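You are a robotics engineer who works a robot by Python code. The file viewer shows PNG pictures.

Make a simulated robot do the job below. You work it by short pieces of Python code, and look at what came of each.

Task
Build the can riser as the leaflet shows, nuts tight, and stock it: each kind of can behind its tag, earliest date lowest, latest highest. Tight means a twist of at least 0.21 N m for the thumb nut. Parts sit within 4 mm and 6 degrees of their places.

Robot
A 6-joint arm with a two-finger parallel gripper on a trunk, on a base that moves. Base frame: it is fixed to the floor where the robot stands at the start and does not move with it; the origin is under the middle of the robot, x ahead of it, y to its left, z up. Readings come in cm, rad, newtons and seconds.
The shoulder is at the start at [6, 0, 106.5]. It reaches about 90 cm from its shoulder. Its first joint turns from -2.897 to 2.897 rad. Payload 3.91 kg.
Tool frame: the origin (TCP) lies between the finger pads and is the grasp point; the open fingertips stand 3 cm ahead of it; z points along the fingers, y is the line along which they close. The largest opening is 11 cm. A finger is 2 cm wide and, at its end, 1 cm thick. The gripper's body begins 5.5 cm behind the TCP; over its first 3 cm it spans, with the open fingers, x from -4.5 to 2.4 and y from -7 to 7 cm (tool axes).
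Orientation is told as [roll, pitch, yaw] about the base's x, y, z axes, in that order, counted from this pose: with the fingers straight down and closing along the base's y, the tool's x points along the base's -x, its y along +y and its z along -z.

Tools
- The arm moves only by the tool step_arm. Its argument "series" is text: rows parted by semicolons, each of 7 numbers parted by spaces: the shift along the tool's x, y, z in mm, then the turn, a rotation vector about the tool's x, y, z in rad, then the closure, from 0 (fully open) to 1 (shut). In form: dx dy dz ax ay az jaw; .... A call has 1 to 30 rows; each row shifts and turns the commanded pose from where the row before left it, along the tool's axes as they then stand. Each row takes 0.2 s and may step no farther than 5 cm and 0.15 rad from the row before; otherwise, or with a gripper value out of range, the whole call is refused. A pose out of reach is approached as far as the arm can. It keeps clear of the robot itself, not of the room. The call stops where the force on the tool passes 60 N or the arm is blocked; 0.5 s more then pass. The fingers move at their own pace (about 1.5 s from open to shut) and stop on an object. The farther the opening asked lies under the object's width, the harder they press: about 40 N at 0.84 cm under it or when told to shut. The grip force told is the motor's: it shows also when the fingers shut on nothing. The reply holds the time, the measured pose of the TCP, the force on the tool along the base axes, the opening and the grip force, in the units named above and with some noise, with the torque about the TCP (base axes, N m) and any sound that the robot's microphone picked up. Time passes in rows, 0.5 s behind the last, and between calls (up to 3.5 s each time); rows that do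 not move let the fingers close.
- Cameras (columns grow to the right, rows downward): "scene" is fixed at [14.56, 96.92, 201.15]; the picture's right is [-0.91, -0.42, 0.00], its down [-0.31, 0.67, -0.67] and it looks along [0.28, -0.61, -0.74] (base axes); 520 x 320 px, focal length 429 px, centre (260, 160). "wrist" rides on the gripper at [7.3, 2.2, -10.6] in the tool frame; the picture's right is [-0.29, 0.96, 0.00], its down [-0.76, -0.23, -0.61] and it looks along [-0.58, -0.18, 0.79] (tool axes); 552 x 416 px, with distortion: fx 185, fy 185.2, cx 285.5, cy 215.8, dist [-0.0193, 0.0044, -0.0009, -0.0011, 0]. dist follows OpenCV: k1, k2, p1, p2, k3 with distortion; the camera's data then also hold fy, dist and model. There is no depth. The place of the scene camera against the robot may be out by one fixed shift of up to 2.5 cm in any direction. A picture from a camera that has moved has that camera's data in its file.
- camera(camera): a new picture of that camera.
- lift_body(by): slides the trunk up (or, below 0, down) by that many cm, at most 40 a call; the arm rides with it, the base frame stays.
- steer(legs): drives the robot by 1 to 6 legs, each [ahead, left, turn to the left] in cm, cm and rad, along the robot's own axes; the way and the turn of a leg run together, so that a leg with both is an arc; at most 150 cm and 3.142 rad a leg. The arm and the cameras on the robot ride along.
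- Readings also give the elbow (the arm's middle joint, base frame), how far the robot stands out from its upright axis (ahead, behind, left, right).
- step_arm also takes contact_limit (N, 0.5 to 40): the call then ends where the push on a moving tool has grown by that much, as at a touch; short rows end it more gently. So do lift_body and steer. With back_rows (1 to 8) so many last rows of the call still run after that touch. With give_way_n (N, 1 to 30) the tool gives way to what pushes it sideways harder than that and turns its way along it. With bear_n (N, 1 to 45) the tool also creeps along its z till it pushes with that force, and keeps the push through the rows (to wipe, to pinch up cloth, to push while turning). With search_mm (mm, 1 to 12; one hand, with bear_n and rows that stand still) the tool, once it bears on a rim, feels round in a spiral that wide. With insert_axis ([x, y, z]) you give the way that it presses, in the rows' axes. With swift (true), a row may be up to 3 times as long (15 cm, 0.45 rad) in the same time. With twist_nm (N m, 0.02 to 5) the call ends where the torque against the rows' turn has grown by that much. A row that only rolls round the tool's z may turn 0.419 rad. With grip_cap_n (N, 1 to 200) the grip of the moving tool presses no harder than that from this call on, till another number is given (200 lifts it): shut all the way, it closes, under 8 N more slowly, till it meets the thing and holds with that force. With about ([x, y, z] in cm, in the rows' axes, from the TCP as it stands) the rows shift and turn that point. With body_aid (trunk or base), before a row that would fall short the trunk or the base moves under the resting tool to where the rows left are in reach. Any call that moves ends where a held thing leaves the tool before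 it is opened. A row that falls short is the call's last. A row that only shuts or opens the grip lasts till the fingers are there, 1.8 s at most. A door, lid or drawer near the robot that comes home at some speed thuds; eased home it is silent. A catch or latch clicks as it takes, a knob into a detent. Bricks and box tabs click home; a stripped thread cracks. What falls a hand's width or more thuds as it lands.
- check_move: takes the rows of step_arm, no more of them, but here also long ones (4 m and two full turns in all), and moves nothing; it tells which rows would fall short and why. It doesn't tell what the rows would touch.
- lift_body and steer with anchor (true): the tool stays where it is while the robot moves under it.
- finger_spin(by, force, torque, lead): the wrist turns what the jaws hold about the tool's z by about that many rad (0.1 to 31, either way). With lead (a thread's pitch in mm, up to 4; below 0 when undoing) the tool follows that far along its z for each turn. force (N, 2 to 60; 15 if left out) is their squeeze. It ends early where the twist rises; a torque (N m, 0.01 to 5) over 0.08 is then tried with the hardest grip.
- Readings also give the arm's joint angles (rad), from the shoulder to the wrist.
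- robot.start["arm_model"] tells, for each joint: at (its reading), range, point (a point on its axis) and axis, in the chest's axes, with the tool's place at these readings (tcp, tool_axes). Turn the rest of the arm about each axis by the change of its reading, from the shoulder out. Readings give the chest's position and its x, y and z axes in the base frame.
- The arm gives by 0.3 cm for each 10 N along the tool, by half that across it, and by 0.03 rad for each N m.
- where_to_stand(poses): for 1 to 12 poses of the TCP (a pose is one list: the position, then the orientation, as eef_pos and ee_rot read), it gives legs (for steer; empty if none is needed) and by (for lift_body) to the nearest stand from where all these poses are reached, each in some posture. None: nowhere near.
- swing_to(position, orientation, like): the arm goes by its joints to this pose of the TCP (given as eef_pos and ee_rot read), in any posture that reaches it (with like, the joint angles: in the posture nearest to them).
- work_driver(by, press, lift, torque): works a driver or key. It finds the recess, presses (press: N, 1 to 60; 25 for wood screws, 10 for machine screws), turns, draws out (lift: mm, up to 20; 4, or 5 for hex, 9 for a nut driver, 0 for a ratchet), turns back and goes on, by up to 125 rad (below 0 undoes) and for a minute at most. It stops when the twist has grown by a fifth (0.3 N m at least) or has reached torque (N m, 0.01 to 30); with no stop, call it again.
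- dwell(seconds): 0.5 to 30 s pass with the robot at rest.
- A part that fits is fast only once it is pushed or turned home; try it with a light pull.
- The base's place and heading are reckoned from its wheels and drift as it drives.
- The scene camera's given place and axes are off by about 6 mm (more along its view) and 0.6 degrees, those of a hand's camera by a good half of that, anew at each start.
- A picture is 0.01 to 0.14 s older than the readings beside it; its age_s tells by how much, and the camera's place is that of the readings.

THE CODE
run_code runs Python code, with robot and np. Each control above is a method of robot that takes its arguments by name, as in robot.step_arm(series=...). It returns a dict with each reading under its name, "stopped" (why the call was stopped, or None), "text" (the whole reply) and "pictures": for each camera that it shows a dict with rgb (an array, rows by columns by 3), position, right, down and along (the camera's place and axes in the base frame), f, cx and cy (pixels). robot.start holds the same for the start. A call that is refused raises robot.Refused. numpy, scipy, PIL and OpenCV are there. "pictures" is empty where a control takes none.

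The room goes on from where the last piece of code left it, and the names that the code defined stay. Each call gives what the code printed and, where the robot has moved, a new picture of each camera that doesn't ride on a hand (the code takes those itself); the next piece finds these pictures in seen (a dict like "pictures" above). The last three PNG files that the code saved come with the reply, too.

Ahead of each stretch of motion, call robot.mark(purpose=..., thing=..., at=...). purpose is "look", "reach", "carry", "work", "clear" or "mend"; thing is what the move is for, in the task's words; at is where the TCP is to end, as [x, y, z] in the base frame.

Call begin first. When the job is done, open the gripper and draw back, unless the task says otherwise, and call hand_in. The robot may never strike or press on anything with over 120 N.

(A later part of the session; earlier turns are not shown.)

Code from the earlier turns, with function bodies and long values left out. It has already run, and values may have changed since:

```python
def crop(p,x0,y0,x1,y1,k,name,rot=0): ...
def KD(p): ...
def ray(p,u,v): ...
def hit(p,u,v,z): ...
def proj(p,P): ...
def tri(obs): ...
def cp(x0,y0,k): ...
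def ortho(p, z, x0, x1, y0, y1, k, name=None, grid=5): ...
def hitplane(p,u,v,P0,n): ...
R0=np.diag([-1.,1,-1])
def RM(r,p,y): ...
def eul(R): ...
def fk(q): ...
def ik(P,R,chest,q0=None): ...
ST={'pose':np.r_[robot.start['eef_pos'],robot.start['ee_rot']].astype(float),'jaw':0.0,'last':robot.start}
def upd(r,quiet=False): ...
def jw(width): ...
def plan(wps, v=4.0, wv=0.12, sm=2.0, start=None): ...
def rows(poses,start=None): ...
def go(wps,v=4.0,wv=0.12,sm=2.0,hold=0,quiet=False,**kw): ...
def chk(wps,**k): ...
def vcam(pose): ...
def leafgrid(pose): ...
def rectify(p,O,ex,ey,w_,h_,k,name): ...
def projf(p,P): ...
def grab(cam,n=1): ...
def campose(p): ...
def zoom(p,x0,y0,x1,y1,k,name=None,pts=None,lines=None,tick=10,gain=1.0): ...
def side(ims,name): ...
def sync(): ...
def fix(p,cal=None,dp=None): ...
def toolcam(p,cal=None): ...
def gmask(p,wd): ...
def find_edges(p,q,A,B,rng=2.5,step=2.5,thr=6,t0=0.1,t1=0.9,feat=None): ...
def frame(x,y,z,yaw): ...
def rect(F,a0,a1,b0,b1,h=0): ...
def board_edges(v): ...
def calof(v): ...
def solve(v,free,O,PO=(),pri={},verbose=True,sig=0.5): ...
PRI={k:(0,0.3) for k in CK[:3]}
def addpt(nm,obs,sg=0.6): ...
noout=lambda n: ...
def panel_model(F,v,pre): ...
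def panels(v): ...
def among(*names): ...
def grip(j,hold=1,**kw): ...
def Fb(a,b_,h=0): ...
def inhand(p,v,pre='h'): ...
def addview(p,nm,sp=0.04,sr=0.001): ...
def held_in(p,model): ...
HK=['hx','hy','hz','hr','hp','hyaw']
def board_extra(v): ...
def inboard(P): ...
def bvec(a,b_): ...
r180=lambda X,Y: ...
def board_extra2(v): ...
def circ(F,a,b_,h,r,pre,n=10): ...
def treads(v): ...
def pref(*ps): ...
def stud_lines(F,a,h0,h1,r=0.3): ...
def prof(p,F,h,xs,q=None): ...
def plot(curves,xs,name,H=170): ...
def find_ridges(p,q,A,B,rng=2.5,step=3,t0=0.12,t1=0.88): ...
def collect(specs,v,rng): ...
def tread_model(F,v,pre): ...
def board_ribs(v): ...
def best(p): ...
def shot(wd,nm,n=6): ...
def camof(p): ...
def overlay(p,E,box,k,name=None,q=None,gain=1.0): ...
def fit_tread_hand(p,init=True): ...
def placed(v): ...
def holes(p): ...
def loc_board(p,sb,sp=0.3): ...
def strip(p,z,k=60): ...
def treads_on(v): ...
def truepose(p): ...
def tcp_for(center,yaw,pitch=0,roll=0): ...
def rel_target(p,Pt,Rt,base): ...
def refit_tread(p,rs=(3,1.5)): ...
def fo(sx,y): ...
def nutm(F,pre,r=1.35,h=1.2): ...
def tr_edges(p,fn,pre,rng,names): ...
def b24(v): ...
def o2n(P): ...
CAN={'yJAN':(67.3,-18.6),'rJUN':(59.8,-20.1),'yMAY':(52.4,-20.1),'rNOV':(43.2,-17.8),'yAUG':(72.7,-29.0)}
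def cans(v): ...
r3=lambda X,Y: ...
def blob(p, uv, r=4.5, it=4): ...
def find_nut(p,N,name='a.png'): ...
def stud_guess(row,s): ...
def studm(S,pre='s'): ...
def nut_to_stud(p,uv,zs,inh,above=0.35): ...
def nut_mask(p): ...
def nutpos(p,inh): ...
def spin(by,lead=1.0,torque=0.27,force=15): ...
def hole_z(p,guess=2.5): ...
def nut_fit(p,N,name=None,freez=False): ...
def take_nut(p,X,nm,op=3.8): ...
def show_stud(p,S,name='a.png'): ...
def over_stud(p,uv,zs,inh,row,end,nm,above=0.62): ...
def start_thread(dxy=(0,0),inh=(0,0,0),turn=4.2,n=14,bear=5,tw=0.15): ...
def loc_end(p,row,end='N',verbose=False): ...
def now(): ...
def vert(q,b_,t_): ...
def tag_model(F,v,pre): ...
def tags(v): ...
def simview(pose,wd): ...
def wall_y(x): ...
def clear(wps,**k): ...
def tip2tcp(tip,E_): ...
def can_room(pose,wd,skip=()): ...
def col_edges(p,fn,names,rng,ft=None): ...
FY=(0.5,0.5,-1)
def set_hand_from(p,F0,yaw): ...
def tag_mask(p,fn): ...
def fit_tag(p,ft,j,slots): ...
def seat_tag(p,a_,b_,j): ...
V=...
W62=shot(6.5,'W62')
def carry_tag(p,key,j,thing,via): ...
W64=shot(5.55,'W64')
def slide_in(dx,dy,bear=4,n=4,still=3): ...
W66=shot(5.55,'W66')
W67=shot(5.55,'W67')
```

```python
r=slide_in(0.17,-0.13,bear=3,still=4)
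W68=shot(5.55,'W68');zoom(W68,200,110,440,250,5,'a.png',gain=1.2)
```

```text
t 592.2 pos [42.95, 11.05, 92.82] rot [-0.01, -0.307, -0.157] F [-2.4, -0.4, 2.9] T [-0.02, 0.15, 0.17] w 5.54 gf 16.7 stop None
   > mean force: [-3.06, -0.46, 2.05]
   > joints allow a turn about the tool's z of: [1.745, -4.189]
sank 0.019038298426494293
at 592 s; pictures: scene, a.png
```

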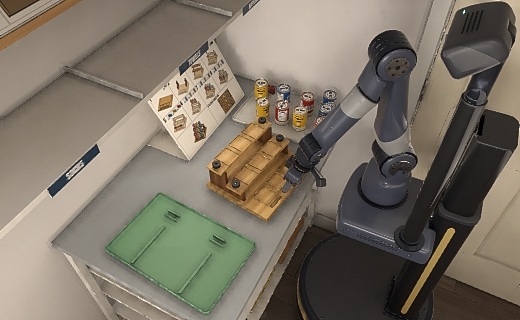

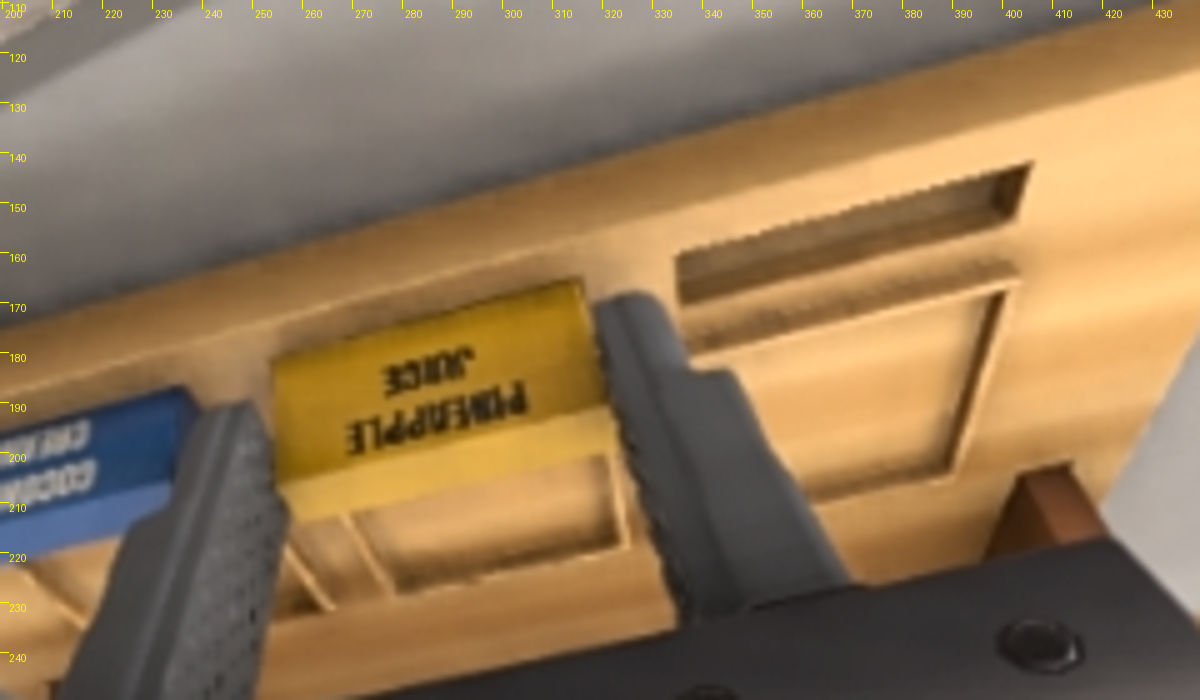

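```python
for k in('_x','_y','_z'):V['W68'+k]=V['W67'+k]
h=held_in(W64,tag_model)
PRI.update(hyaw=(1.55,0.2),hp=(0.001,0.003),hr=(0.307,0.03),hx=(-0.1,.3),hy=(0,.1),hz=(-4.98,.05))
for rng in(2,1.3):
    O=col_edges(W64,h,['htop0','hbot2','htop3','hv3'],rng,FY)+col_edges(W64,h,['htop2'],1.5);V.update(solve(V,HK,O,(),PRI,verbose=rng<2,sig=0.2))
side([overlay(W64,h(V),(245,150,335,220),10),overlay(W62,tags(V),(350,80,470,150),7,gain=1.5)],'a.png')
print(now(),V['byaw'])
```

```text
hx=-0.2105(0.033)  hy=0.06103(0.026)  hz=-4.892(0.07)  hr=0.324(0.0079)  hp=0.001047(0.003)  hyaw=1.549(0.0047)
rms 0.297736784582514 123
[42.804 11.095 92.728 -0.009 -0.304 -0.156] -0.17226639092724363
at 592 s; pictures: a.png
```

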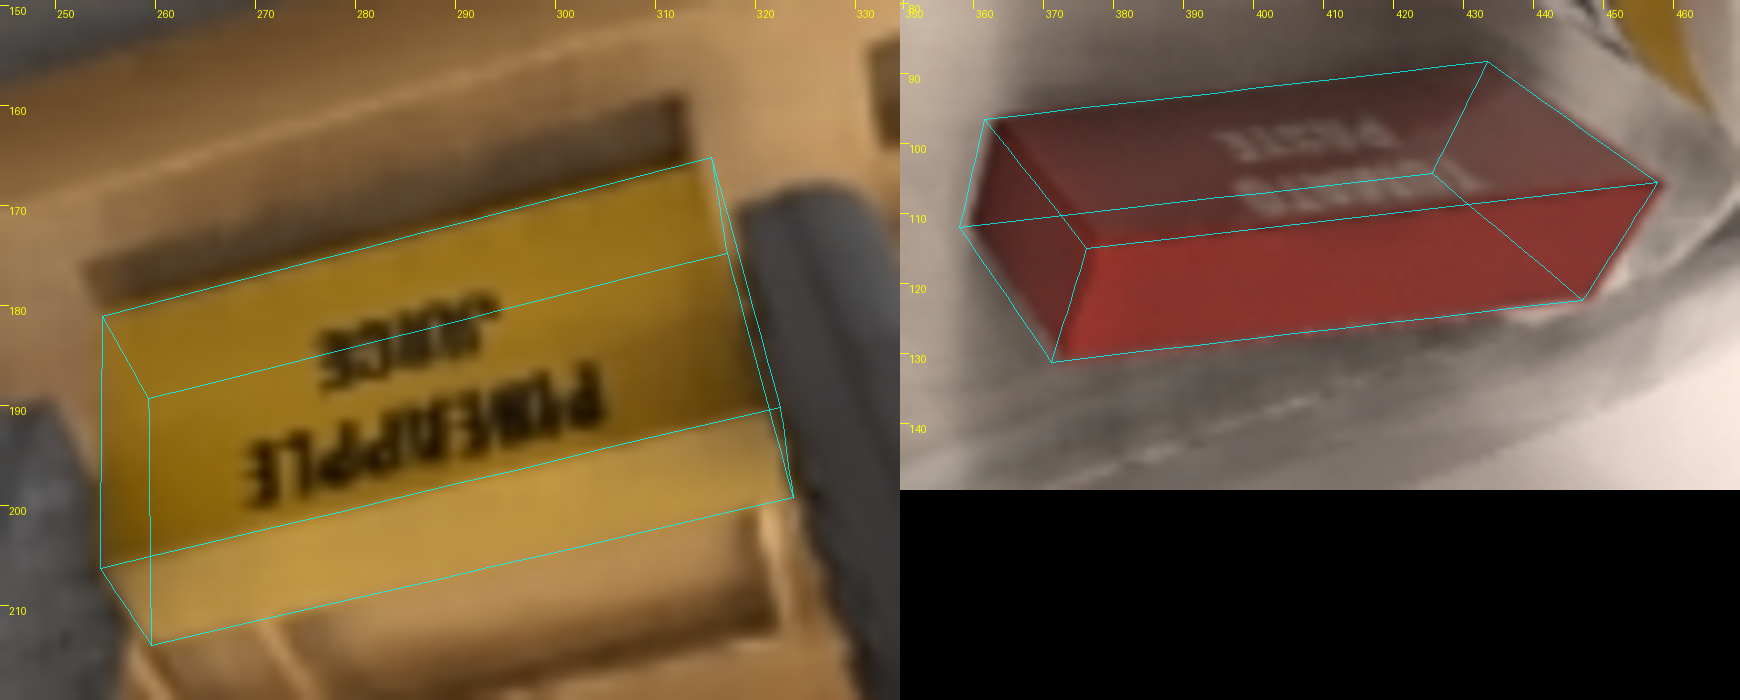

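```python
def slide_in(dx,dy,dyaw=0,bear=4,n=4,still=3):
    sync();R=RM(*ST['pose'][3:6]);d=R.T@bvec(dx,dy)*10/n;ax=R.T@np.array([0,0,-1.]);w_=-ax*dyaw/n
    z0=ST['pose'][2];ab=R0.T@np.array([V['hx'],V['hy'],V['hz']])
    r=upd(robot.step_arm(series='; '.join(['%.3f %.3f %.3f %.5f %.5f %.5f 1'%(*d,*w_)]*n+['0 0 0 0 0 0 1']*still),bear_n=bear,insert_axis=[float(x) for x in ax],about=[float(x) for x in ab]))
    sync();print('sank',z0-ST['pose'][2]);return r
r=slide_in(-0.12,0.0,0.021,bear=4,still=4)
W69=shot(5.55,'W69');zoom(W69,200,110,440,250,5,'a.png',gain=1.2)
```

```text
t 594.2 pos [42.76, 10.94, 92.26] rot [-0.005, -0.307, -0.146] F [-1.6, -0.8, 0.2] T [0.04, 0.04, 0.07] w 5.54 gf 17.4 stop None
   > mean force: [-1.12, -1.04, 0.19]
   > joints allow a turn about the tool's z of: [1.745, -4.189]
sank 0.5423493427979764
at 594 s; pictures: scene, a.png
```

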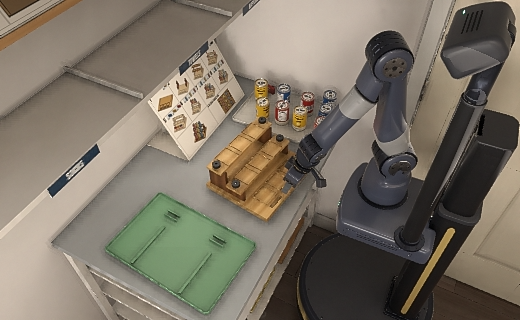

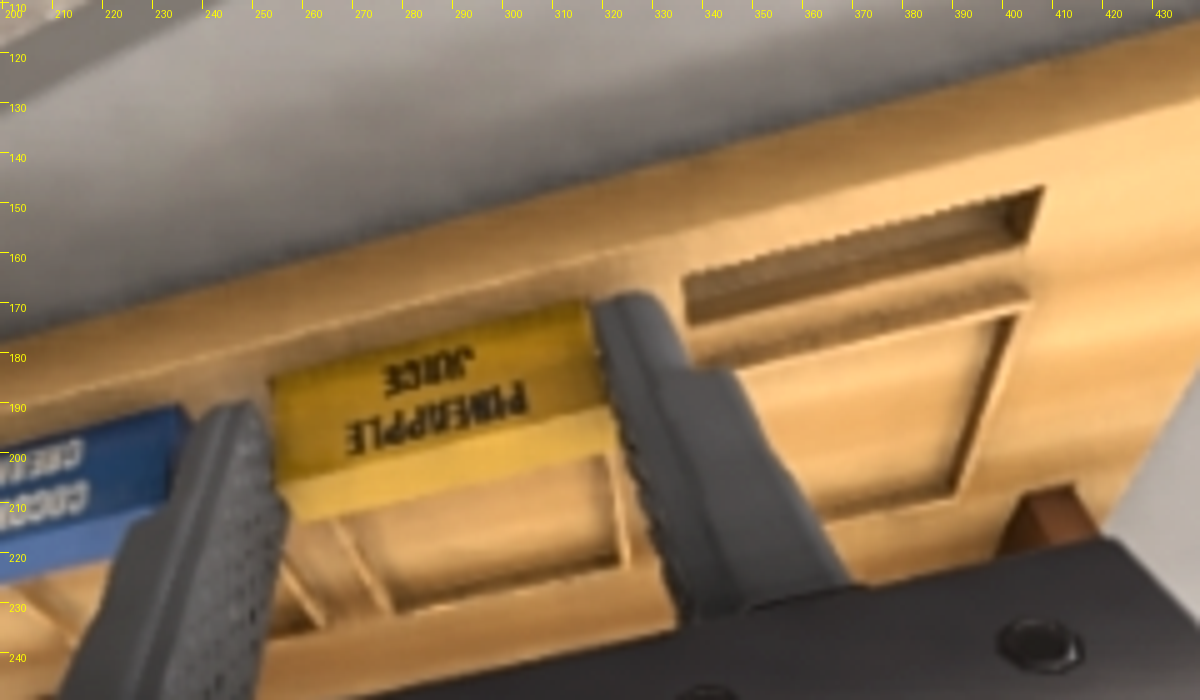

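```python
import inspect
robot.mark(purpose='work',thing='yellow tag',at=[42.76,10.94,91.9])
p0=ST['pose'].copy()
r=go([(p0[0],p0[1],p0[2]-0.9,*p0[3:],1,0.2)],sm=1,contact_limit=6)
print(now())
print({k:round(float(v),3) for k,v in V.items() if k.startswith(('red','yel','blu','h','W59','W69','W68','W67','g'))})
```

```text
t 595.4 pos [42.73, 10.95, 92.2] rot [-0.006, -0.309, -0.147] F [-0.1, -2.4, 2.2] T [-0.05, -0.02, 0.0] w 5.54 gf 16.6 stop stopped in row 3: the force on the tool changed by as much as was asked; the commanded pose now lies on the row's line, as far along as the tool got
   > joints allow a turn about the tool's z of: [1.745, -4.189]
   > stopped in row 3: the force on the tool changed by as much as was asked; the commanded pose now lies on the row's line, as far along as the tool got
[42.695 11.066 92.086 -0.006 -0.307 -0.148]
{'h1nx': 49.963, 'h1ny': 47.292, 'h1nz': 87.691, 'h1fx': 75.397, 'h1fy': 44.179, 'h1fz': 87.524, 'h2fx': 78.99, 'h2fy': 53.143, 'h2fz': 87.609, 'hx': -0.21, 'hy': 0.061, 'hz': -4.892, 'hr': 0.324, 'hp': 0.001, 'hyaw': 1.549, 'gl': 2.796, 'gt': 0.575, 'gh': 2.9, 'gz': 86.307, 'bluex': 54.873, 'bluey': -35.459, 'bluea': -0.006, 'yelx': 61.545, 'yely': -36.419, 'yela': -0.172, 'redx': 71.768, 'redy': -34.932, 'reda': -0.333, 'W59_x': 0.148, 'W59_y': -0.066, 'W59_z': 0.052, 'W59_a': -0.0, 'W59_b': -0.001, 'W59_c': -0.0, 'W67_x': -0.084, 'W67_y': -0.071, 'W67_z': 0.047, 'W67_a': -0.0, 'W67_b': -0.0, 'W67_c': 0.0, 'W68_x': -0.084, 'W68_y': -0.071, 'W68_z': 0.047, 'W68_a': 0.0, 'W68_b': 0.0, 'W68_c': 0.0, 'W69_x': 0.0, 'W69_y': 0.0, 'W69_z': 0.0, 'W69_a': 0.0, 'W69_b': 0.0, 'W69_c': 0.0}
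at 595 s; pictures: scene
```

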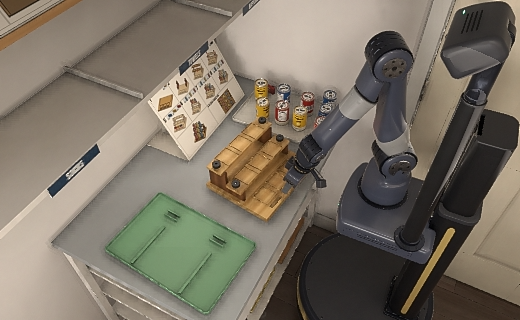

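```python
p=shot(5.54,'W70');p70=p
for k in '_x _y _z _a _b _c'.split():V['W70'+k]=V['W68'+k]
crop(p,180,90,460,270,5,'b.png')
h=held_in(p,tag_model);E=h(V);E.update(board_edges(V))
E.update(tag_model(frame(*Fb(V['tx'],-V['ty'],-0.8),V['byaw']+np.pi/2),V,'bl'))
overlay(p,E,(200,110,460,250),6,'a.png',gain=1.2)
F=held_in(p,lambda F,v,pre:F)(V);print(inboard(F(-2.75,0,0)),inboard(F(2.75,0,0)),inboard(F(0,0,2.9)))
```

```text
[-15.923  -2.706  -0.589] [-15.929   2.794  -0.587] [-15.876   0.043   2.311]
at 595 s; pictures: b.png, a.png
```

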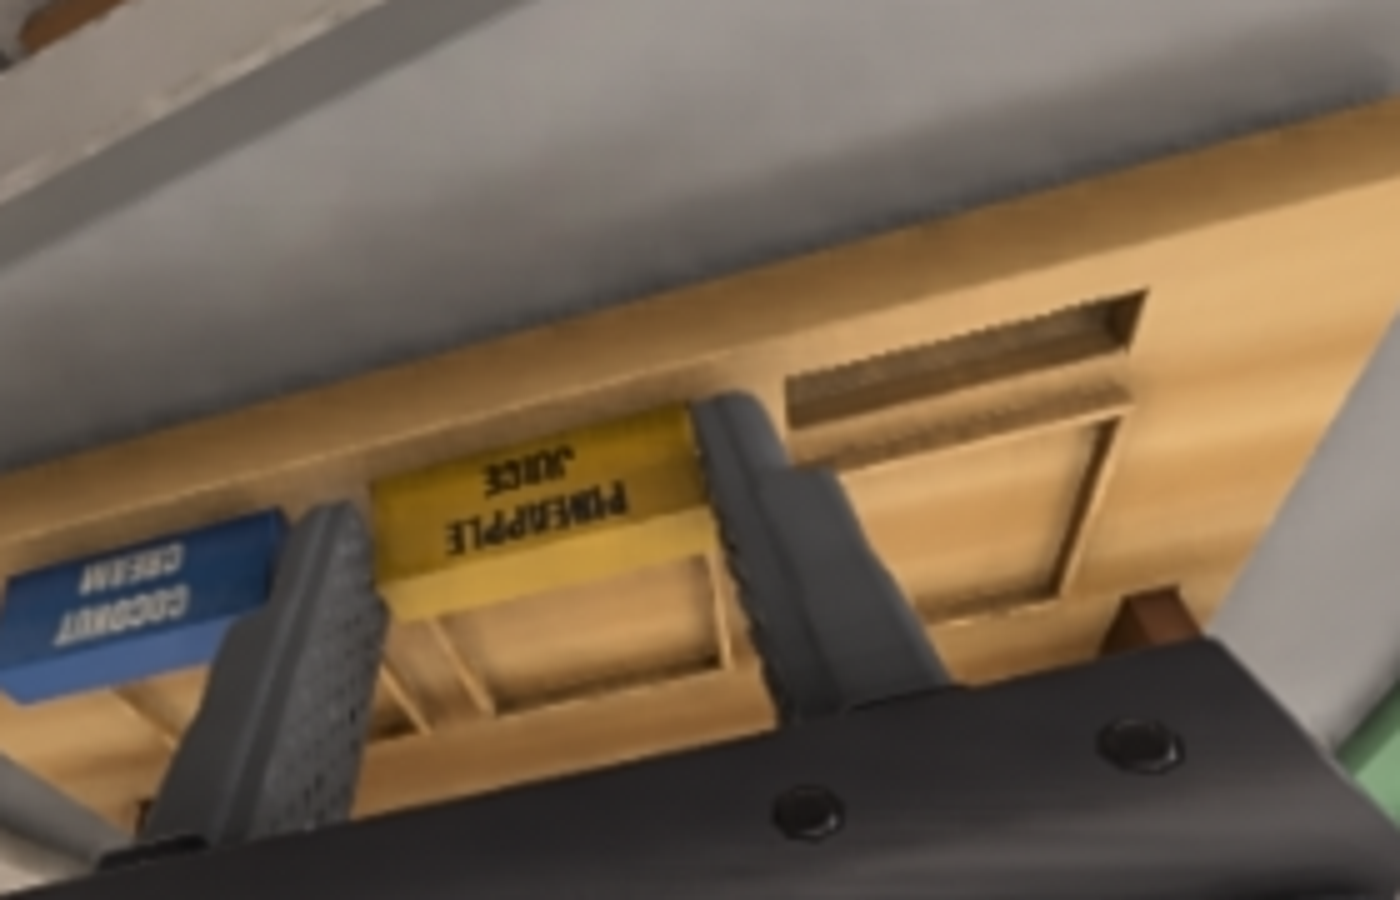

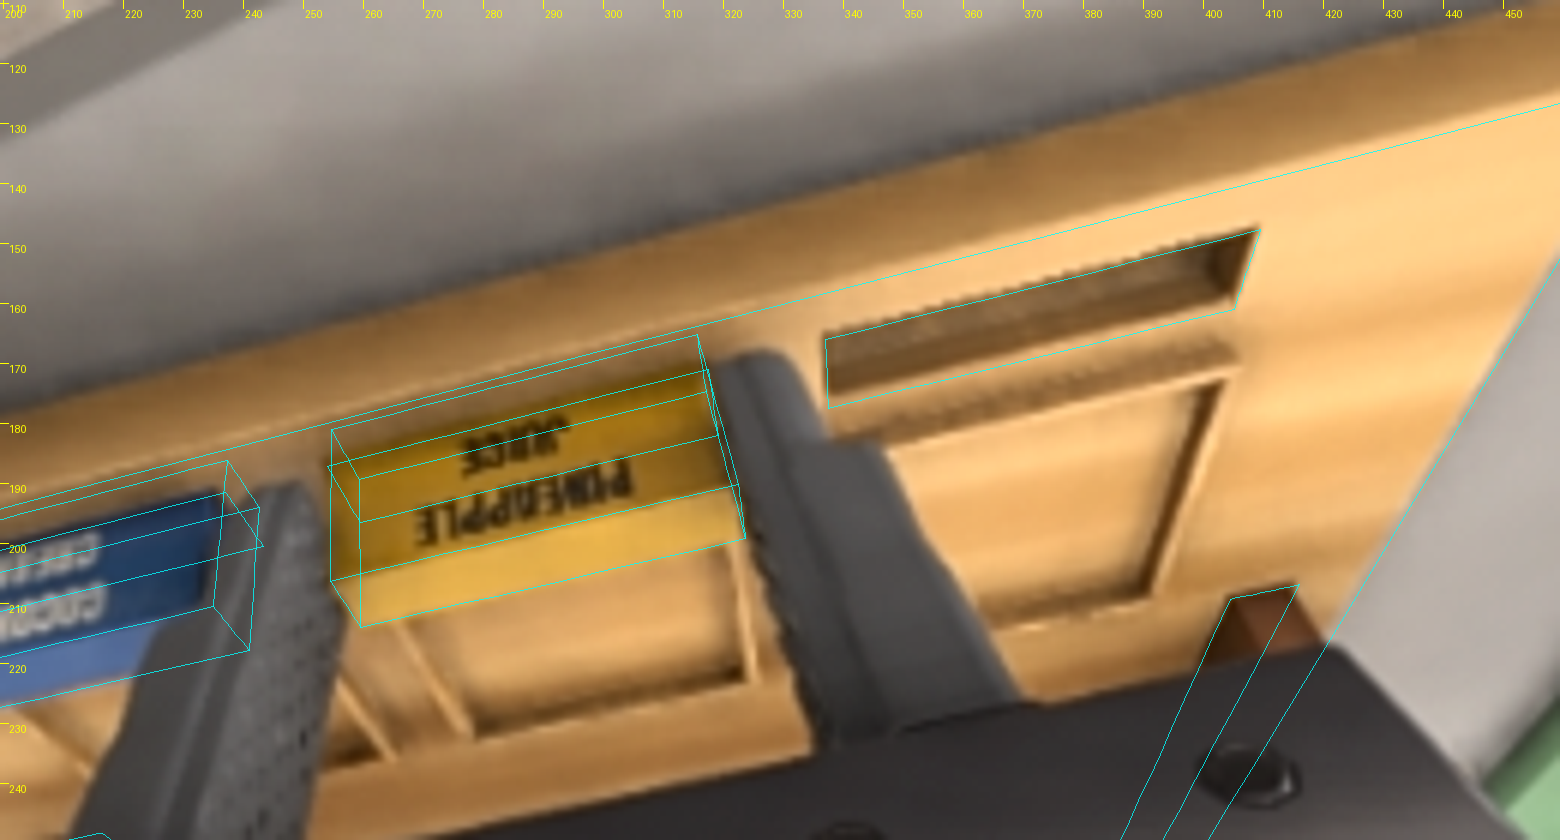

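```python
robot.mark(purpose='work',thing='yellow tag',at=[42.7,11.0,92.0])
r=slide_in(0,0,0,bear=5,n=1,still=4);print(r['text'][:400])
```

```text
t 596.5 pos [42.73, 10.95, 92.19] rot [-0.004, -0.311, -0.146] F [-1.3, -3.4, 3.9] T [-0.03, -0.05, 0.01] w 5.54 gf 17.5 stop None
   > mean force: [-0.86, -2.9, 3.56]
   > joints allow a turn about the tool's z of: [1.745, -4.189]
sank 0.009233402762973242
time: 596.5
eef_pos: [42.73, 10.95, 92.19]
ee_rot: [-0.004, -0.311, -0.146]
ft_force: [-1.3, -3.4, 3.9]
mean force: [-0.86, -2.9, 3.56]
ft_torque: [-0.03, -0.05, 0.01]
grip_width: 5.54
grasp_force: 17.5
joint angles: [-0.529, 0.346, 0.0, 2.234, -0.562, 0.372, 1.182]
elbow: [23.29, 4.18, 141.74]
joints allow a turn about the tool's z of: [1.745, -4.189]
trunk travel left (down, up): [-50.5, 8.5]
ro
at 597 s; pictures: scene
```

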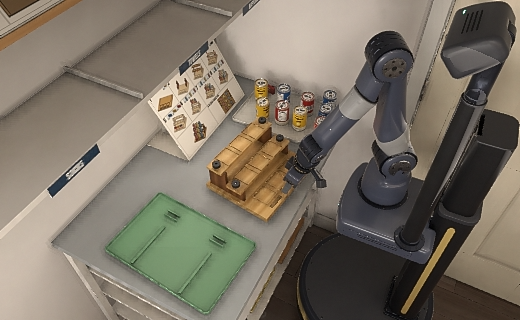

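```python
a=V['reda'];E_=[0,-0.28,-np.pi/2+a];n_=np.array([-np.sin(a),np.cos(a),0])
tip=np.array([V['redx'],V['redy'],88.2])+0.4*n_
Pg=tip2tcp(tip,E_);print(Pg,can_room([*Pg,*E_],6.5))
p0=ST['pose'].copy()
zt=RM(*E_)[:,2]
for h in (0,1,2,3,4,5,6,7,8):
    print(h,can_room([*(Pg+[0,0,h]),*E_],6.5),can_room([*(Pg+[0,0,h]+0.1*h*n_),*E_],6.5))
J=jw(6.5)
wp=[(p0[0],p0[1],95.5,*p0[3:],jw(6.3),2),(44.5,6,101.5,0,-0.3,-0.35,J),(58,-27,102.5,0,-0.28,-1.5,J),(Pg[0]-1.0,Pg[1]+1.2,100.3,*E_,J),(Pg[0],Pg[1]+0.5,98.0,*E_,J,2)]
clear(wp);chk(wp)
ps=plan(wp,v=4,wv=0.14)
for q in ps: print(np.round(q,2),can_room(q[:6],6.5))
```

```text
[ 72.17  -33.771  91.083] ({'yAUG': 0.64, 'bMAR': 1.28}, 0.86)
0 ({'yAUG': 0.64, 'bMAR': 1.28}, 0.86) ({'yAUG': 0.64, 'bMAR': 1.28}, 0.86)
1 ({'yAUG': 0.86}, 0.86) ({'yAUG': 0.78}, 0.96)
2 ({'yAUG': 1.08}, 0.86) ({'yAUG': 0.92}, 1.05)
3 ({'yAUG': 1.31}, 0.86) ({'yAUG': 1.07}, 1.15)
4 ({'yAUG': 1.55}, 0.86) ({'yAUG': 1.22}, 1.24)
5 ({'yAUG': 1.79}, 0.86) ({'yAUG': 1.37}, 1.34)
6 ({}, 0.86) ({'yAUG': 1.52}, 1.43)
7 ({}, 0.86) ({'yAUG': 1.68}, 1.53)
8 ({}, 0.86) ({'yAUG': 1.9}, 1.62)
rows 21 wall room 1.4 body lowest 97.0
21 every row is in reach
[42.69 11.06 92.58 -0.   -0.31 -0.15  0.92] ({}, 42.37)
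[42.71 11.01 94.01 -0.   -0.31 -0.15  0.69] ({}, 42.32)
[43.04 10.09 96.32 -0.   -0.31 -0.19  0.48] ({}, 41.36)
[43.78  8.03 99.04 -0.   -0.3  -0.27  0.42] ({}, 39.23)
[ 44.86   5.17 100.98  -0.    -0.3   -0.38   0.41] ({}, 36.36)
[ 46.23   1.77 101.63   0.    -0.3   -0.5    0.41] ({}, 33.08)
[ 47.71  -1.85 101.74   0.    -0.3   -0.62   0.41] ({}, 29.66)
[ 49.19  -5.47 101.85   0.    -0.29  -0.75   0.41] ({}, 26.34)
[ 50.67  -9.09 101.96   0.    -0.29  -0.88   0.41] ({}, 23.13)
[ 52.15 -12.71 102.07   0.    -0.29  -1.     0.41] ({}, 20.02)
[ 53.63 -16.33 102.18   0.    -0.29  -1.13   0.41] ({}, 17.01)
[ 55.11 -19.95 102.29   0.    -0.28  -1.25   0.41] ({}, 14.09)
[ 56.6  -23.56 102.39   0.    -0.28  -1.38   0.41] ({}, 11.26)
[ 58.69 -26.56 102.3    0.    -0.28  -1.5    0.41] ({}, 9.08)
[ 61.74 -28.58 101.87   0.    -0.28  -1.61   0.41] ({}, 7.65)
[ 65.31 -30.09 101.28   0.    -0.28  -1.72   0.41] ({}, 5.49)
[ 68.75 -31.56 100.64   0.    -0.28  -1.83   0.41] ({}, 3.44)
[ 71.09 -32.64  99.56   0.    -0.28  -1.89   0.41] ({}, 2.04)
[ 71.98 -33.14  98.44   0.    -0.28  -1.9    0.41] ({}, 1.49)
[ 72.17 -33.27  98.     0.    -0.28  -1.9    0.41] ({'yAUG': 1.94}, 1.36)
at 597 s; pictures: scene
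```

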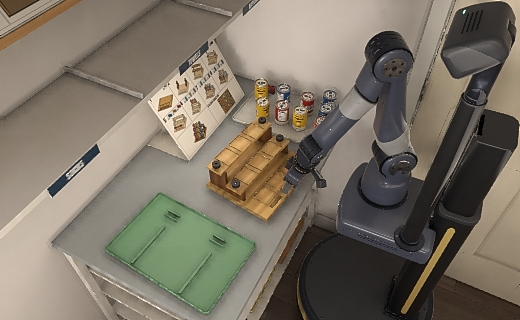

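```python
robot.mark(purpose='clear',thing='yellow tag',at=[p0[0],p0[1],95.5])
grip(jw(6.3),1)
wp[-1]=(Pg[0]-0.1,Pg[1]+0.55,98.5,*E_,J,2)
robot.mark(purpose='reach',thing='red tag',at=list(Pg))
go(wp,v=4,wv=0.14)
p=shot(6.5,'W71');p71=p
for k in '_x _y _z _a _b _c'.split():V['W71'+k]=0
E=tags(V);E={k:e for k,e in E.items() if k.startswith('red')}
overlay(p,E,(180,100,400,280),6,'a.png',gain=1.3)
crop(p,0,0,552,416,2,'b.png')
```

```text
t 597.9 pos [42.7, 11.13, 92.35] rot [-0.007, -0.308, -0.147] F [-0.2, -0.3, 0.0] T [-0.02, -0.02, 0.02] w 6.33 gf 0.1 stop None
   > mean force: [-0.21, -0.88, 0.16]
   > joints allow a turn about the tool's z of: [1.745, -4.189]
t 602.9 pos [72.33, -33.26, 98.2] rot [-0.004, -0.275, -1.894] F [0.7, -1.0, 0.3] T [-0.01, 0.01, 0.02] w 6.56 gf 0.0 stop None
   > joints allow a turn about the tool's z of: [1.396, -4.363]
at 603 s; pictures: scene, a.png, b.png
```

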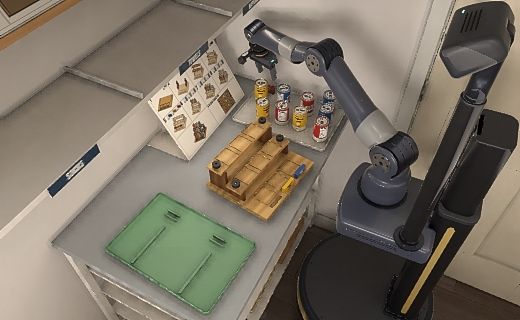

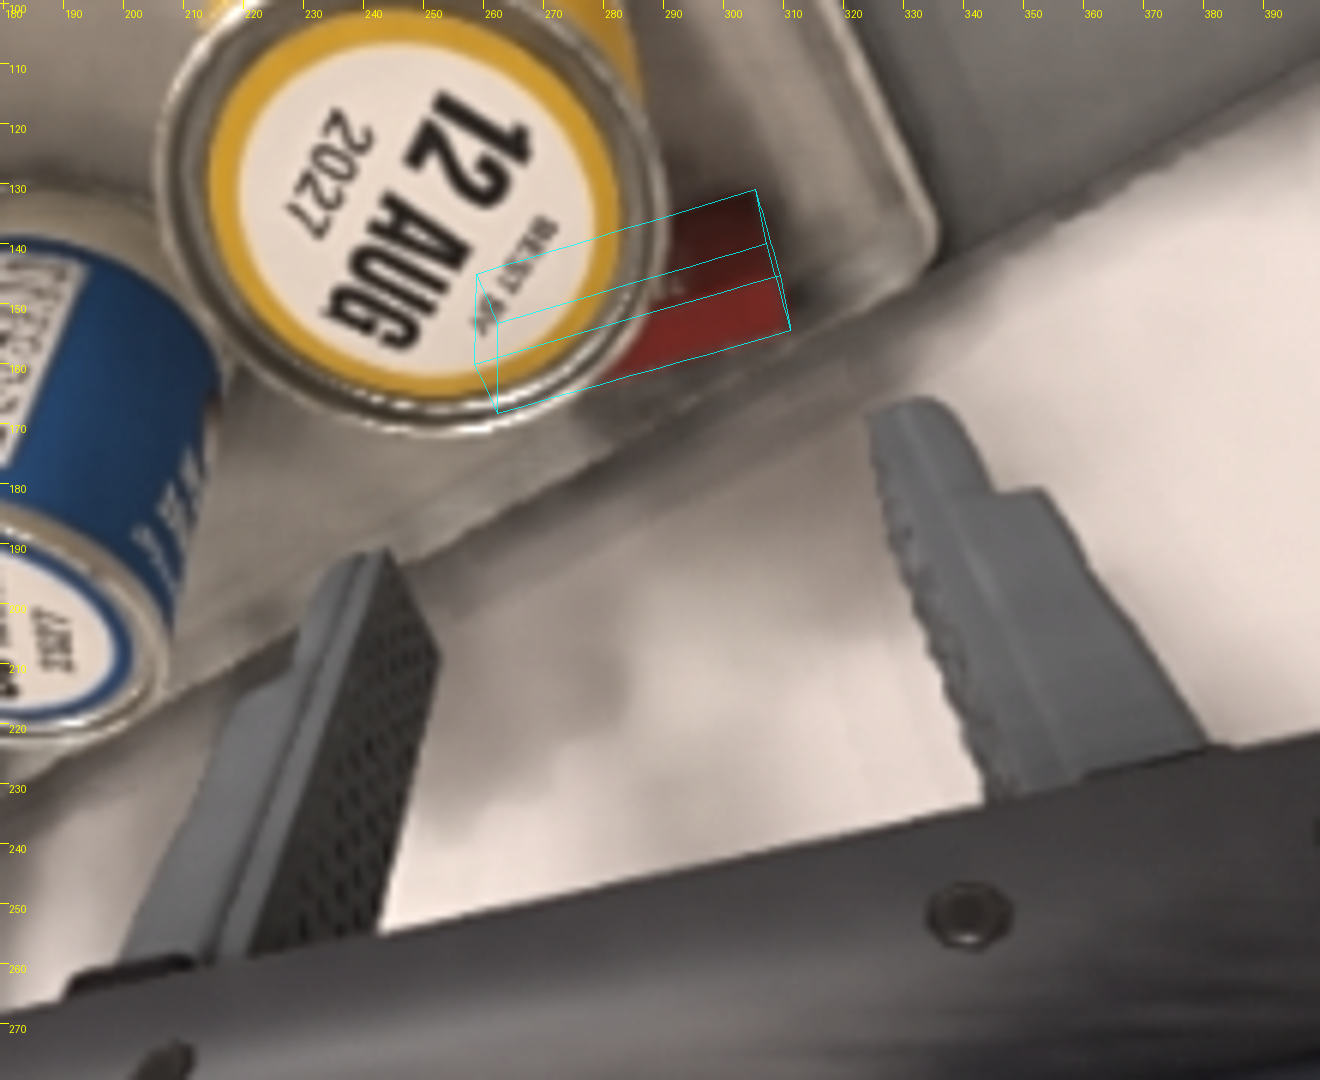

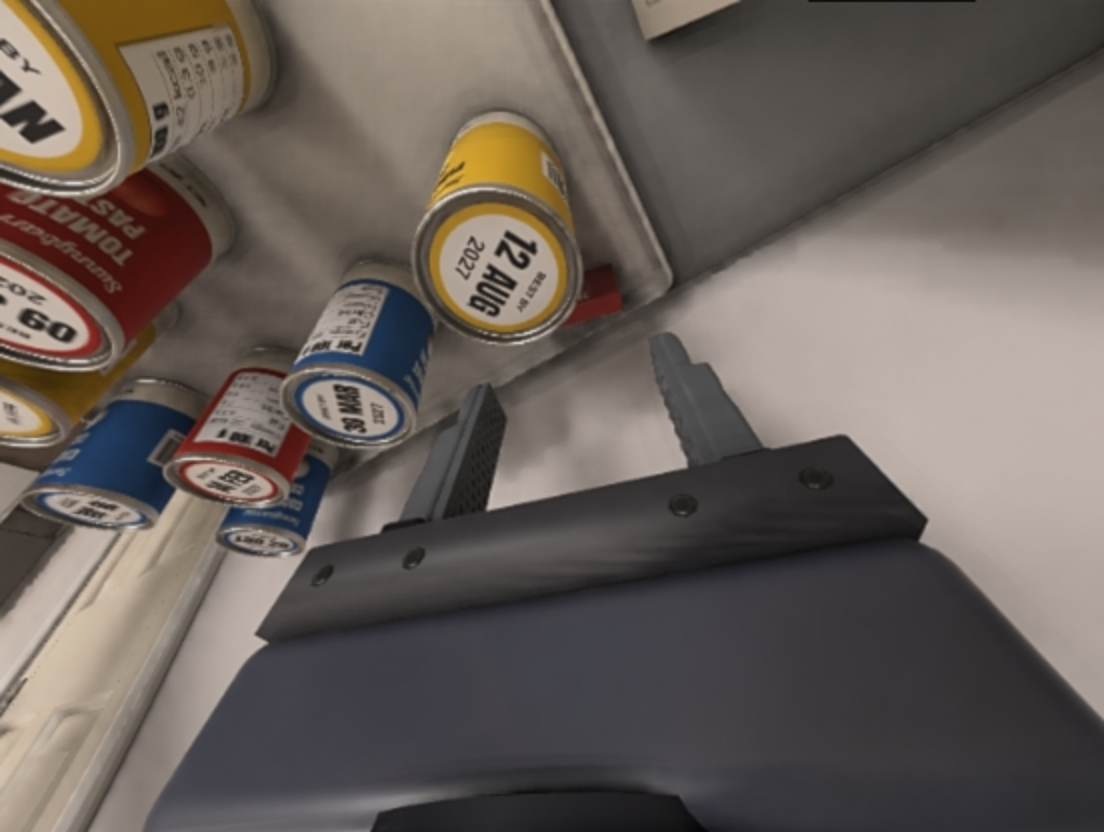

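```python
print(CAN, now())
```

```text
{'yJAN': (67.2, -18.55), 'rJUN': (59.6, -20.05), 'yMAY': (52.25, -20.05), 'rNOV': (43.2, -17.8), 'yAUG': (72.7, -29.0), 'bMAR': (63.1, -29.6), 'rFEB': (52.65, -28.7), 'bJUL': (43.95, -25.15), 'bOCT': (45.1, -33.45)} [ 72.306 -33.156  98.112  -0.004  -0.273  -1.893]
at 603 s; pictures: none, as the robot has not moved
```

```python
def can_model(v,keys=None):
    E={}
    for k in (keys or CAN):
        F=frame(v[k+'x'],v[k+'y'],v[k+'z'],0)
        E.update(circ(F,0,0,v['c_lh'],v['c_lr'],k+'lab',16));E.update(circ(F,0,0,v['c_h'],v['c_r'],k+'top',16));E.update(circ(F,0,0,0.1,v['c_r'],k+'bot',16))
    return E
for k,(x,y) in CAN.items():V.update({k+'x':x,k+'y':y,k+'z':86.3})
V.update(c_lh=8.4,c_lr=1.75,c_h=8.6,c_r=2.65)
overlay(p71,can_model(V),(0,30,320,290),5,'a.png',gain=1.2)
```

```text
at 603 s; pictures: a.png
```

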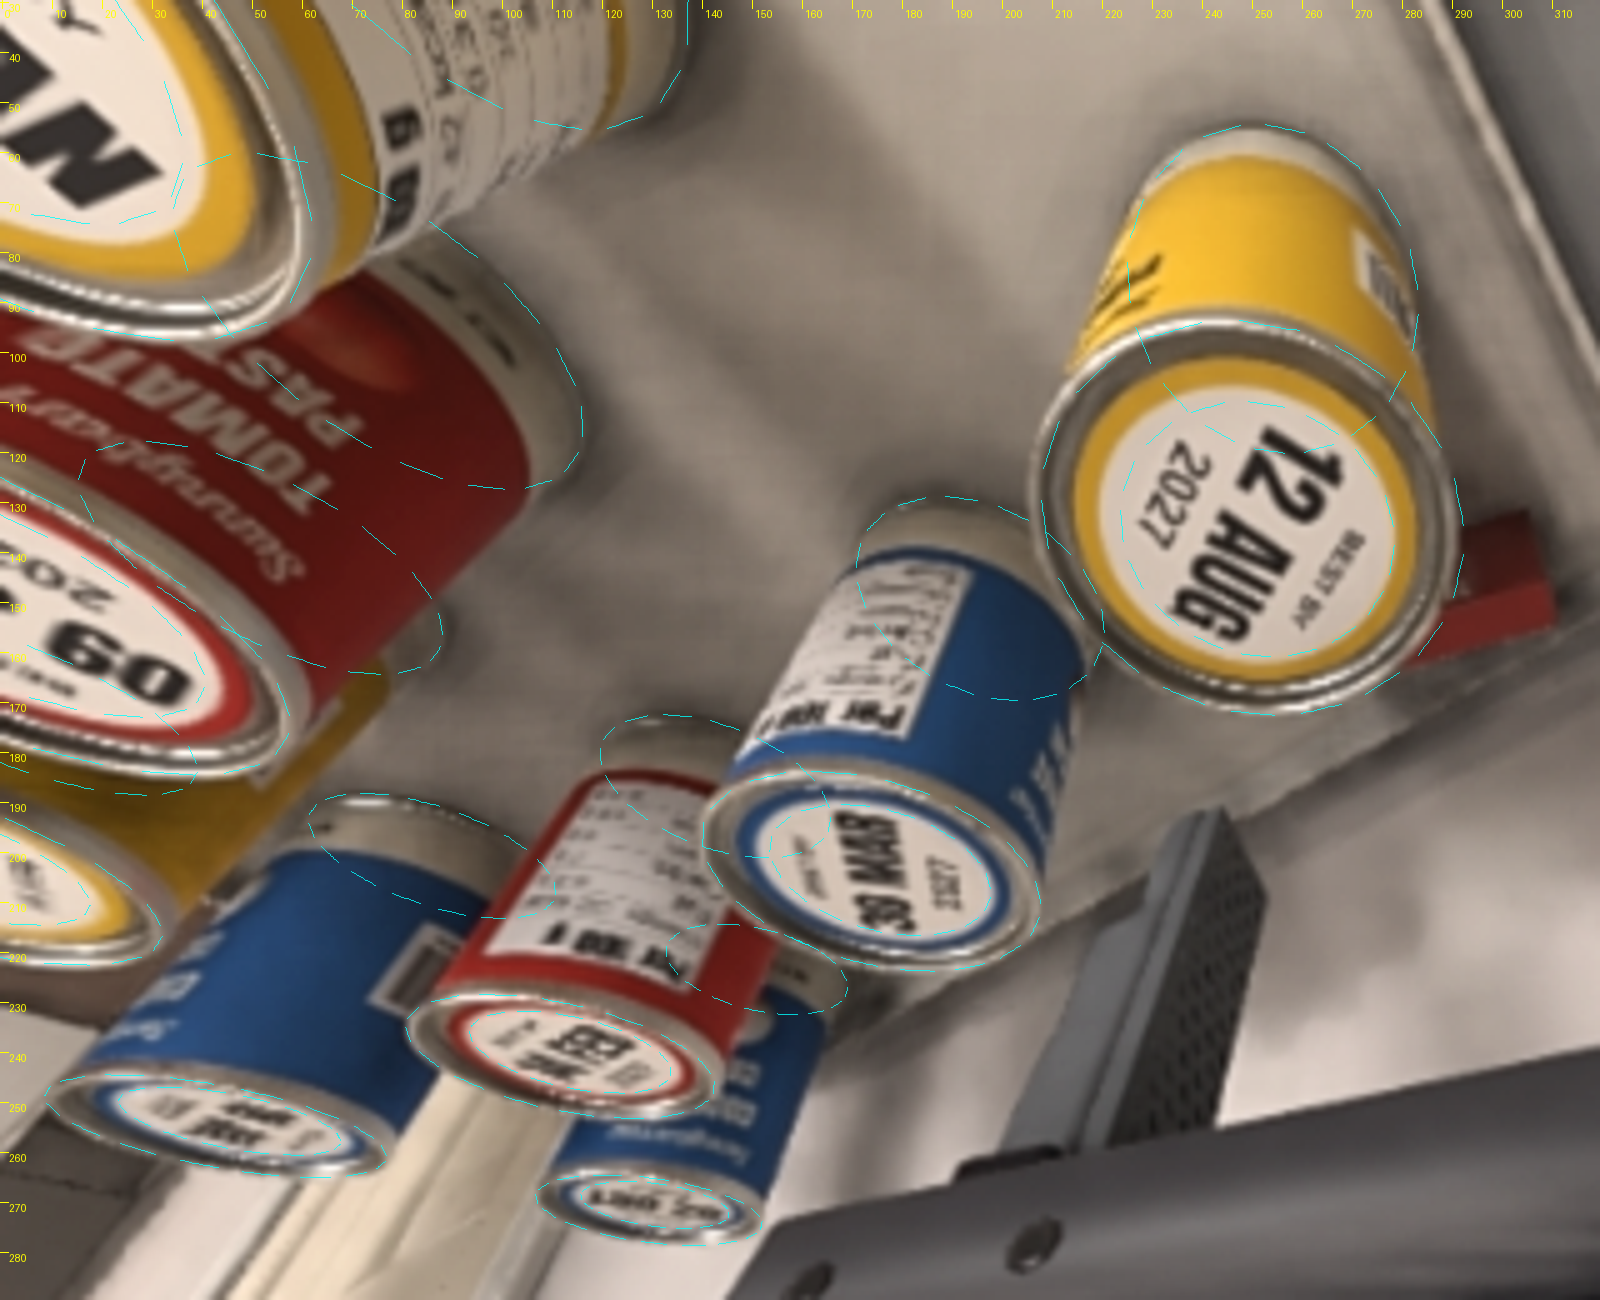

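```python
robot.mark(purpose='reach',thing='red tag',at=list(Pg))
Pc=Pg+np.array([-0.15,-0.03,0.2])
r=go([(Pc[0],Pc[1]+0.1,93.5,*E_,J,1.2),(*Pc,*E_,J,0.6)],sm=1,contact_limit=4)
p=shot(6.5,'W72');p72=p
for k in '_x _y _z _a _b _c'.split():V['W72'+k]=0
E=tags(V);E={k:e for k,e in E.items() if k.startswith('red')}
overlay(p,E,(180,100,400,280),6,'a.png',gain=1.5);print(now(),Pg)
```

```text
t 606.4 pos [72.34, -33.7, 91.17] rot [-0.004, -0.275, -1.894] F [-0.4, 0.1, -0.7] T [0.0, -0.04, 0.01] w 6.56 gf 0.0 stop None
   > joints allow a turn about the tool's z of: [1.396, -4.538]
[ 72.29  -33.702  91.067  -0.004  -0.274  -1.893] [ 72.17  -33.771  91.083]
at 606 s; pictures: scene, a.png
```

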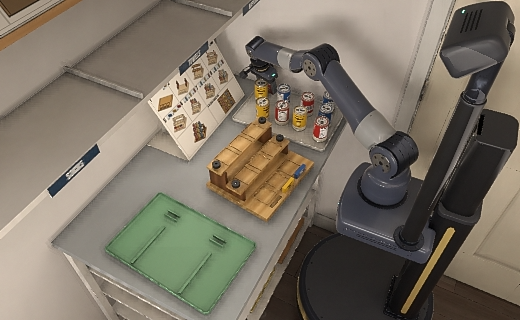

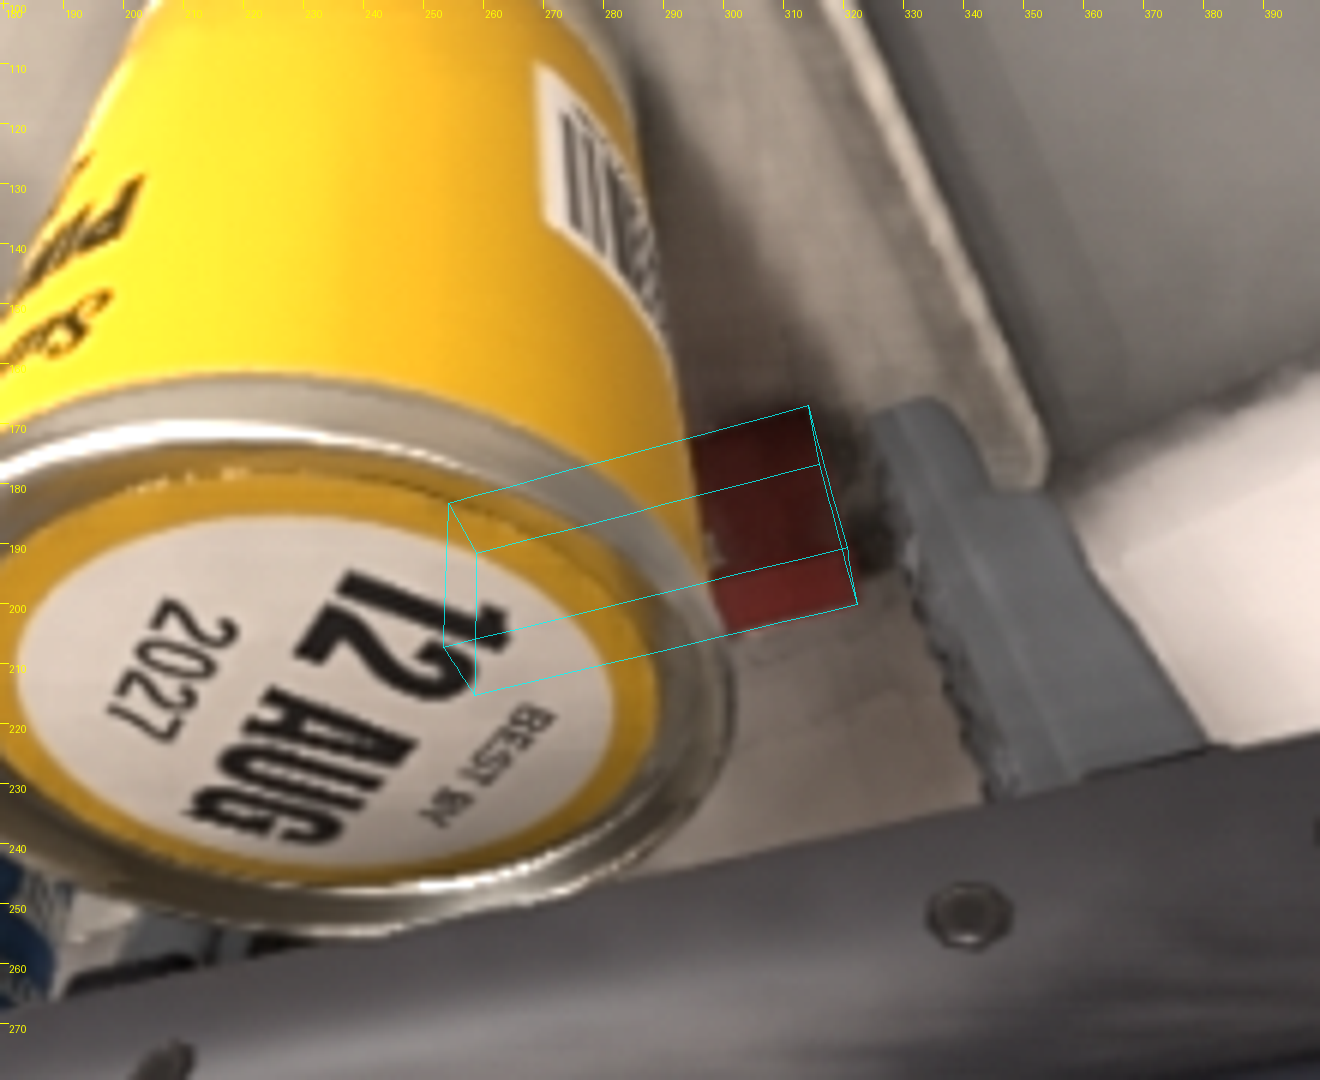

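```python
r=grip(1,1,grip_cap_n=20)
p=shot(5.54,'W73');p73=p
for k in '_x _y _z _a _b _c'.split():V['W73'+k]=0
overlay(p,E,(180,100,400,280),6,'a.png',gain=1.5);print(now())
P,R=truepose(p);a=p['tcp'][1][2]+np.pi/2;u=np.array([np.cos(a),np.sin(a),0]);C=np.array([V['redx'],V['redy'],V['gz']]);C=C+u*((P-C)@u)
set_hand_from(p,C,a)
Pt,Rt=tcp_for(Fb(V['tx']-0.1,V['ty']+0.04,0.8),V['byaw']+np.pi/2);Et=eul(Rt);print(Pt,Et)
Pt,Rt=tcp_for(Fb(V['tx']-0.1,V['ty']+0.04,0.8),V['byaw']+np.pi/2)
p0=ST['pose'].copy()
wp=[(p0[0],p0[1]+0.15,94,*p0[3:],1,2),(p0[0],p0[1]+1.0,100.8,*p0[3:],1,2.5),(62,-29,102,0,p0[4],-1.5,1),(Pt[0]+2,Pt[1]-6,101.5,*Et,1),(Pt[0],Pt[1],96.5,*Et,1),(*Pt,*Et,1,2)]
def tag_room(q):
    F=inhand({'tcp':(q[:3],q[3:6])},V);X=np.array([F(a,b,h) for a in np.linspace(-2.8,2.8,9) for b in(-.58,.58) for h in(0,1.4,2.9)]);o={}
    for k,(x,y) in CAN.items():
        dr=np.hypot(X[:,0]-x,X[:,1]-y)-2.68;dz=X[:,2]-95.0
        d=np.where((dr>0)&(dz>0),np.hypot(dr,dz),np.maximum(dr,dz)).min()
        if d<2:o[k]=round(float(d),2)
    return o
for q in plan(wp,v=4,wv=0.14):print(np.round(q,2),can_room(q[:6],5.6),tag_room(q))
```

```text
t 607.1 pos [72.36, -33.67, 91.19] rot [0.001, -0.284, -1.901] F [0.3, 0.1, 0.5] T [0.03, 0.0, -0.02] w 5.51 gf 17.2 stop None
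   > mean force: [-0.02, -0.02, 0.05]
   > joints allow a turn about the tool's z of: [1.396, -4.538]
[ 72.325 -33.608  91.089  -0.001  -0.281  -1.9  ]
in hand [ 0.052  0.003 -4.992] [ 0.281 -0.001  1.571]
[43.886 18.345 93.576] [-0.001 -0.281 -0.172]
[ 72.02 -33.77  91.79   0.    -0.28  -1.9    1.  ] ({'yAUG': 0.68, 'bMAR': 1.81}, 0.85) {}
[ 72.02 -33.67  93.26   0.    -0.28  -1.9    1.  ] ({'yAUG': 0.95}, 0.95) {}
[ 72.02 -33.46  95.47   0.    -0.28  -1.9    1.  ] ({'yAUG': 1.34}, 1.17) {}
[ 72.02 -33.17  97.89   0.    -0.28  -1.9    1.  ] ({'yAUG': 1.74}, 1.46) {}
[ 71.42 -32.69  99.96   0.    -0.28  -1.88   1.  ] ({}, 2.07) {}
[ 69.23 -31.75 101.09   0.    -0.28  -1.79   1.  ] ({}, 3.5) {'bMAR': 1.85}
[ 65.88 -30.47 101.54   0.    -0.28  -1.66   1.  ] ({}, 5.58) {'bMAR': 1.75}
[ 62.87 -28.7  101.85  -0.    -0.28  -1.52   1.  ] ({}, 7.19) {}
[ 60.79 -25.82 101.96  -0.    -0.28  -1.4    1.  ] ({}, 9.2) {}
[ 59.34 -22.18 101.92  -0.    -0.28  -1.28   1.  ] ({}, 12.09) {}
[ 57.92 -18.53 101.87  -0.    -0.28  -1.16   1.  ] ({}, 15.07) {}
[ 56.49 -14.87 101.83  -0.    -0.28  -1.05   1.  ] ({}, 18.12) {}
[ 55.07 -11.21 101.78  -0.    -0.28  -0.93   1.  ] ({}, 21.26) {}
[ 53.64  -7.55 101.74  -0.    -0.28  -0.81   1.  ] ({}, 24.49) {}
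[ 52.21  -3.89 101.7   -0.    -0.28  -0.69   1.  ] ({}, 27.81) {}
[ 50.79  -0.23 101.65  -0.    -0.28  -0.58   1.  ] ({}, 31.22) {}
[ 49.36   3.42 101.61  -0.    -0.28  -0.46   1.  ] ({}, 34.7) {}
[ 47.94   7.08 101.56  -0.    -0.28  -0.34   1.  ] ({}, 38.29) {}
[ 46.55  10.67 101.3   -0.    -0.28  -0.23   1.  ] ({}, 41.9) {}
[45.37 13.94 99.99 -0.   -0.28 -0.18  1.  ] ({}, 45.2) {}
[44.44 16.68 97.73 -0.   -0.28 -0.17  1.  ] ({}, 47.93) {}
[43.96 18.13 95.54 -0.   -0.28 -0.17  1.  ] ({}, 49.37) {}
[43.89 18.34 94.08 -0.   -0.28 -0.17  1.  ] ({}, 49.58) {}
[43.89 18.34 93.58 -0.   -0.28 -0.17  1.  ] ({}, 49.58) {}
at 607 s; pictures: scene, a.png
```

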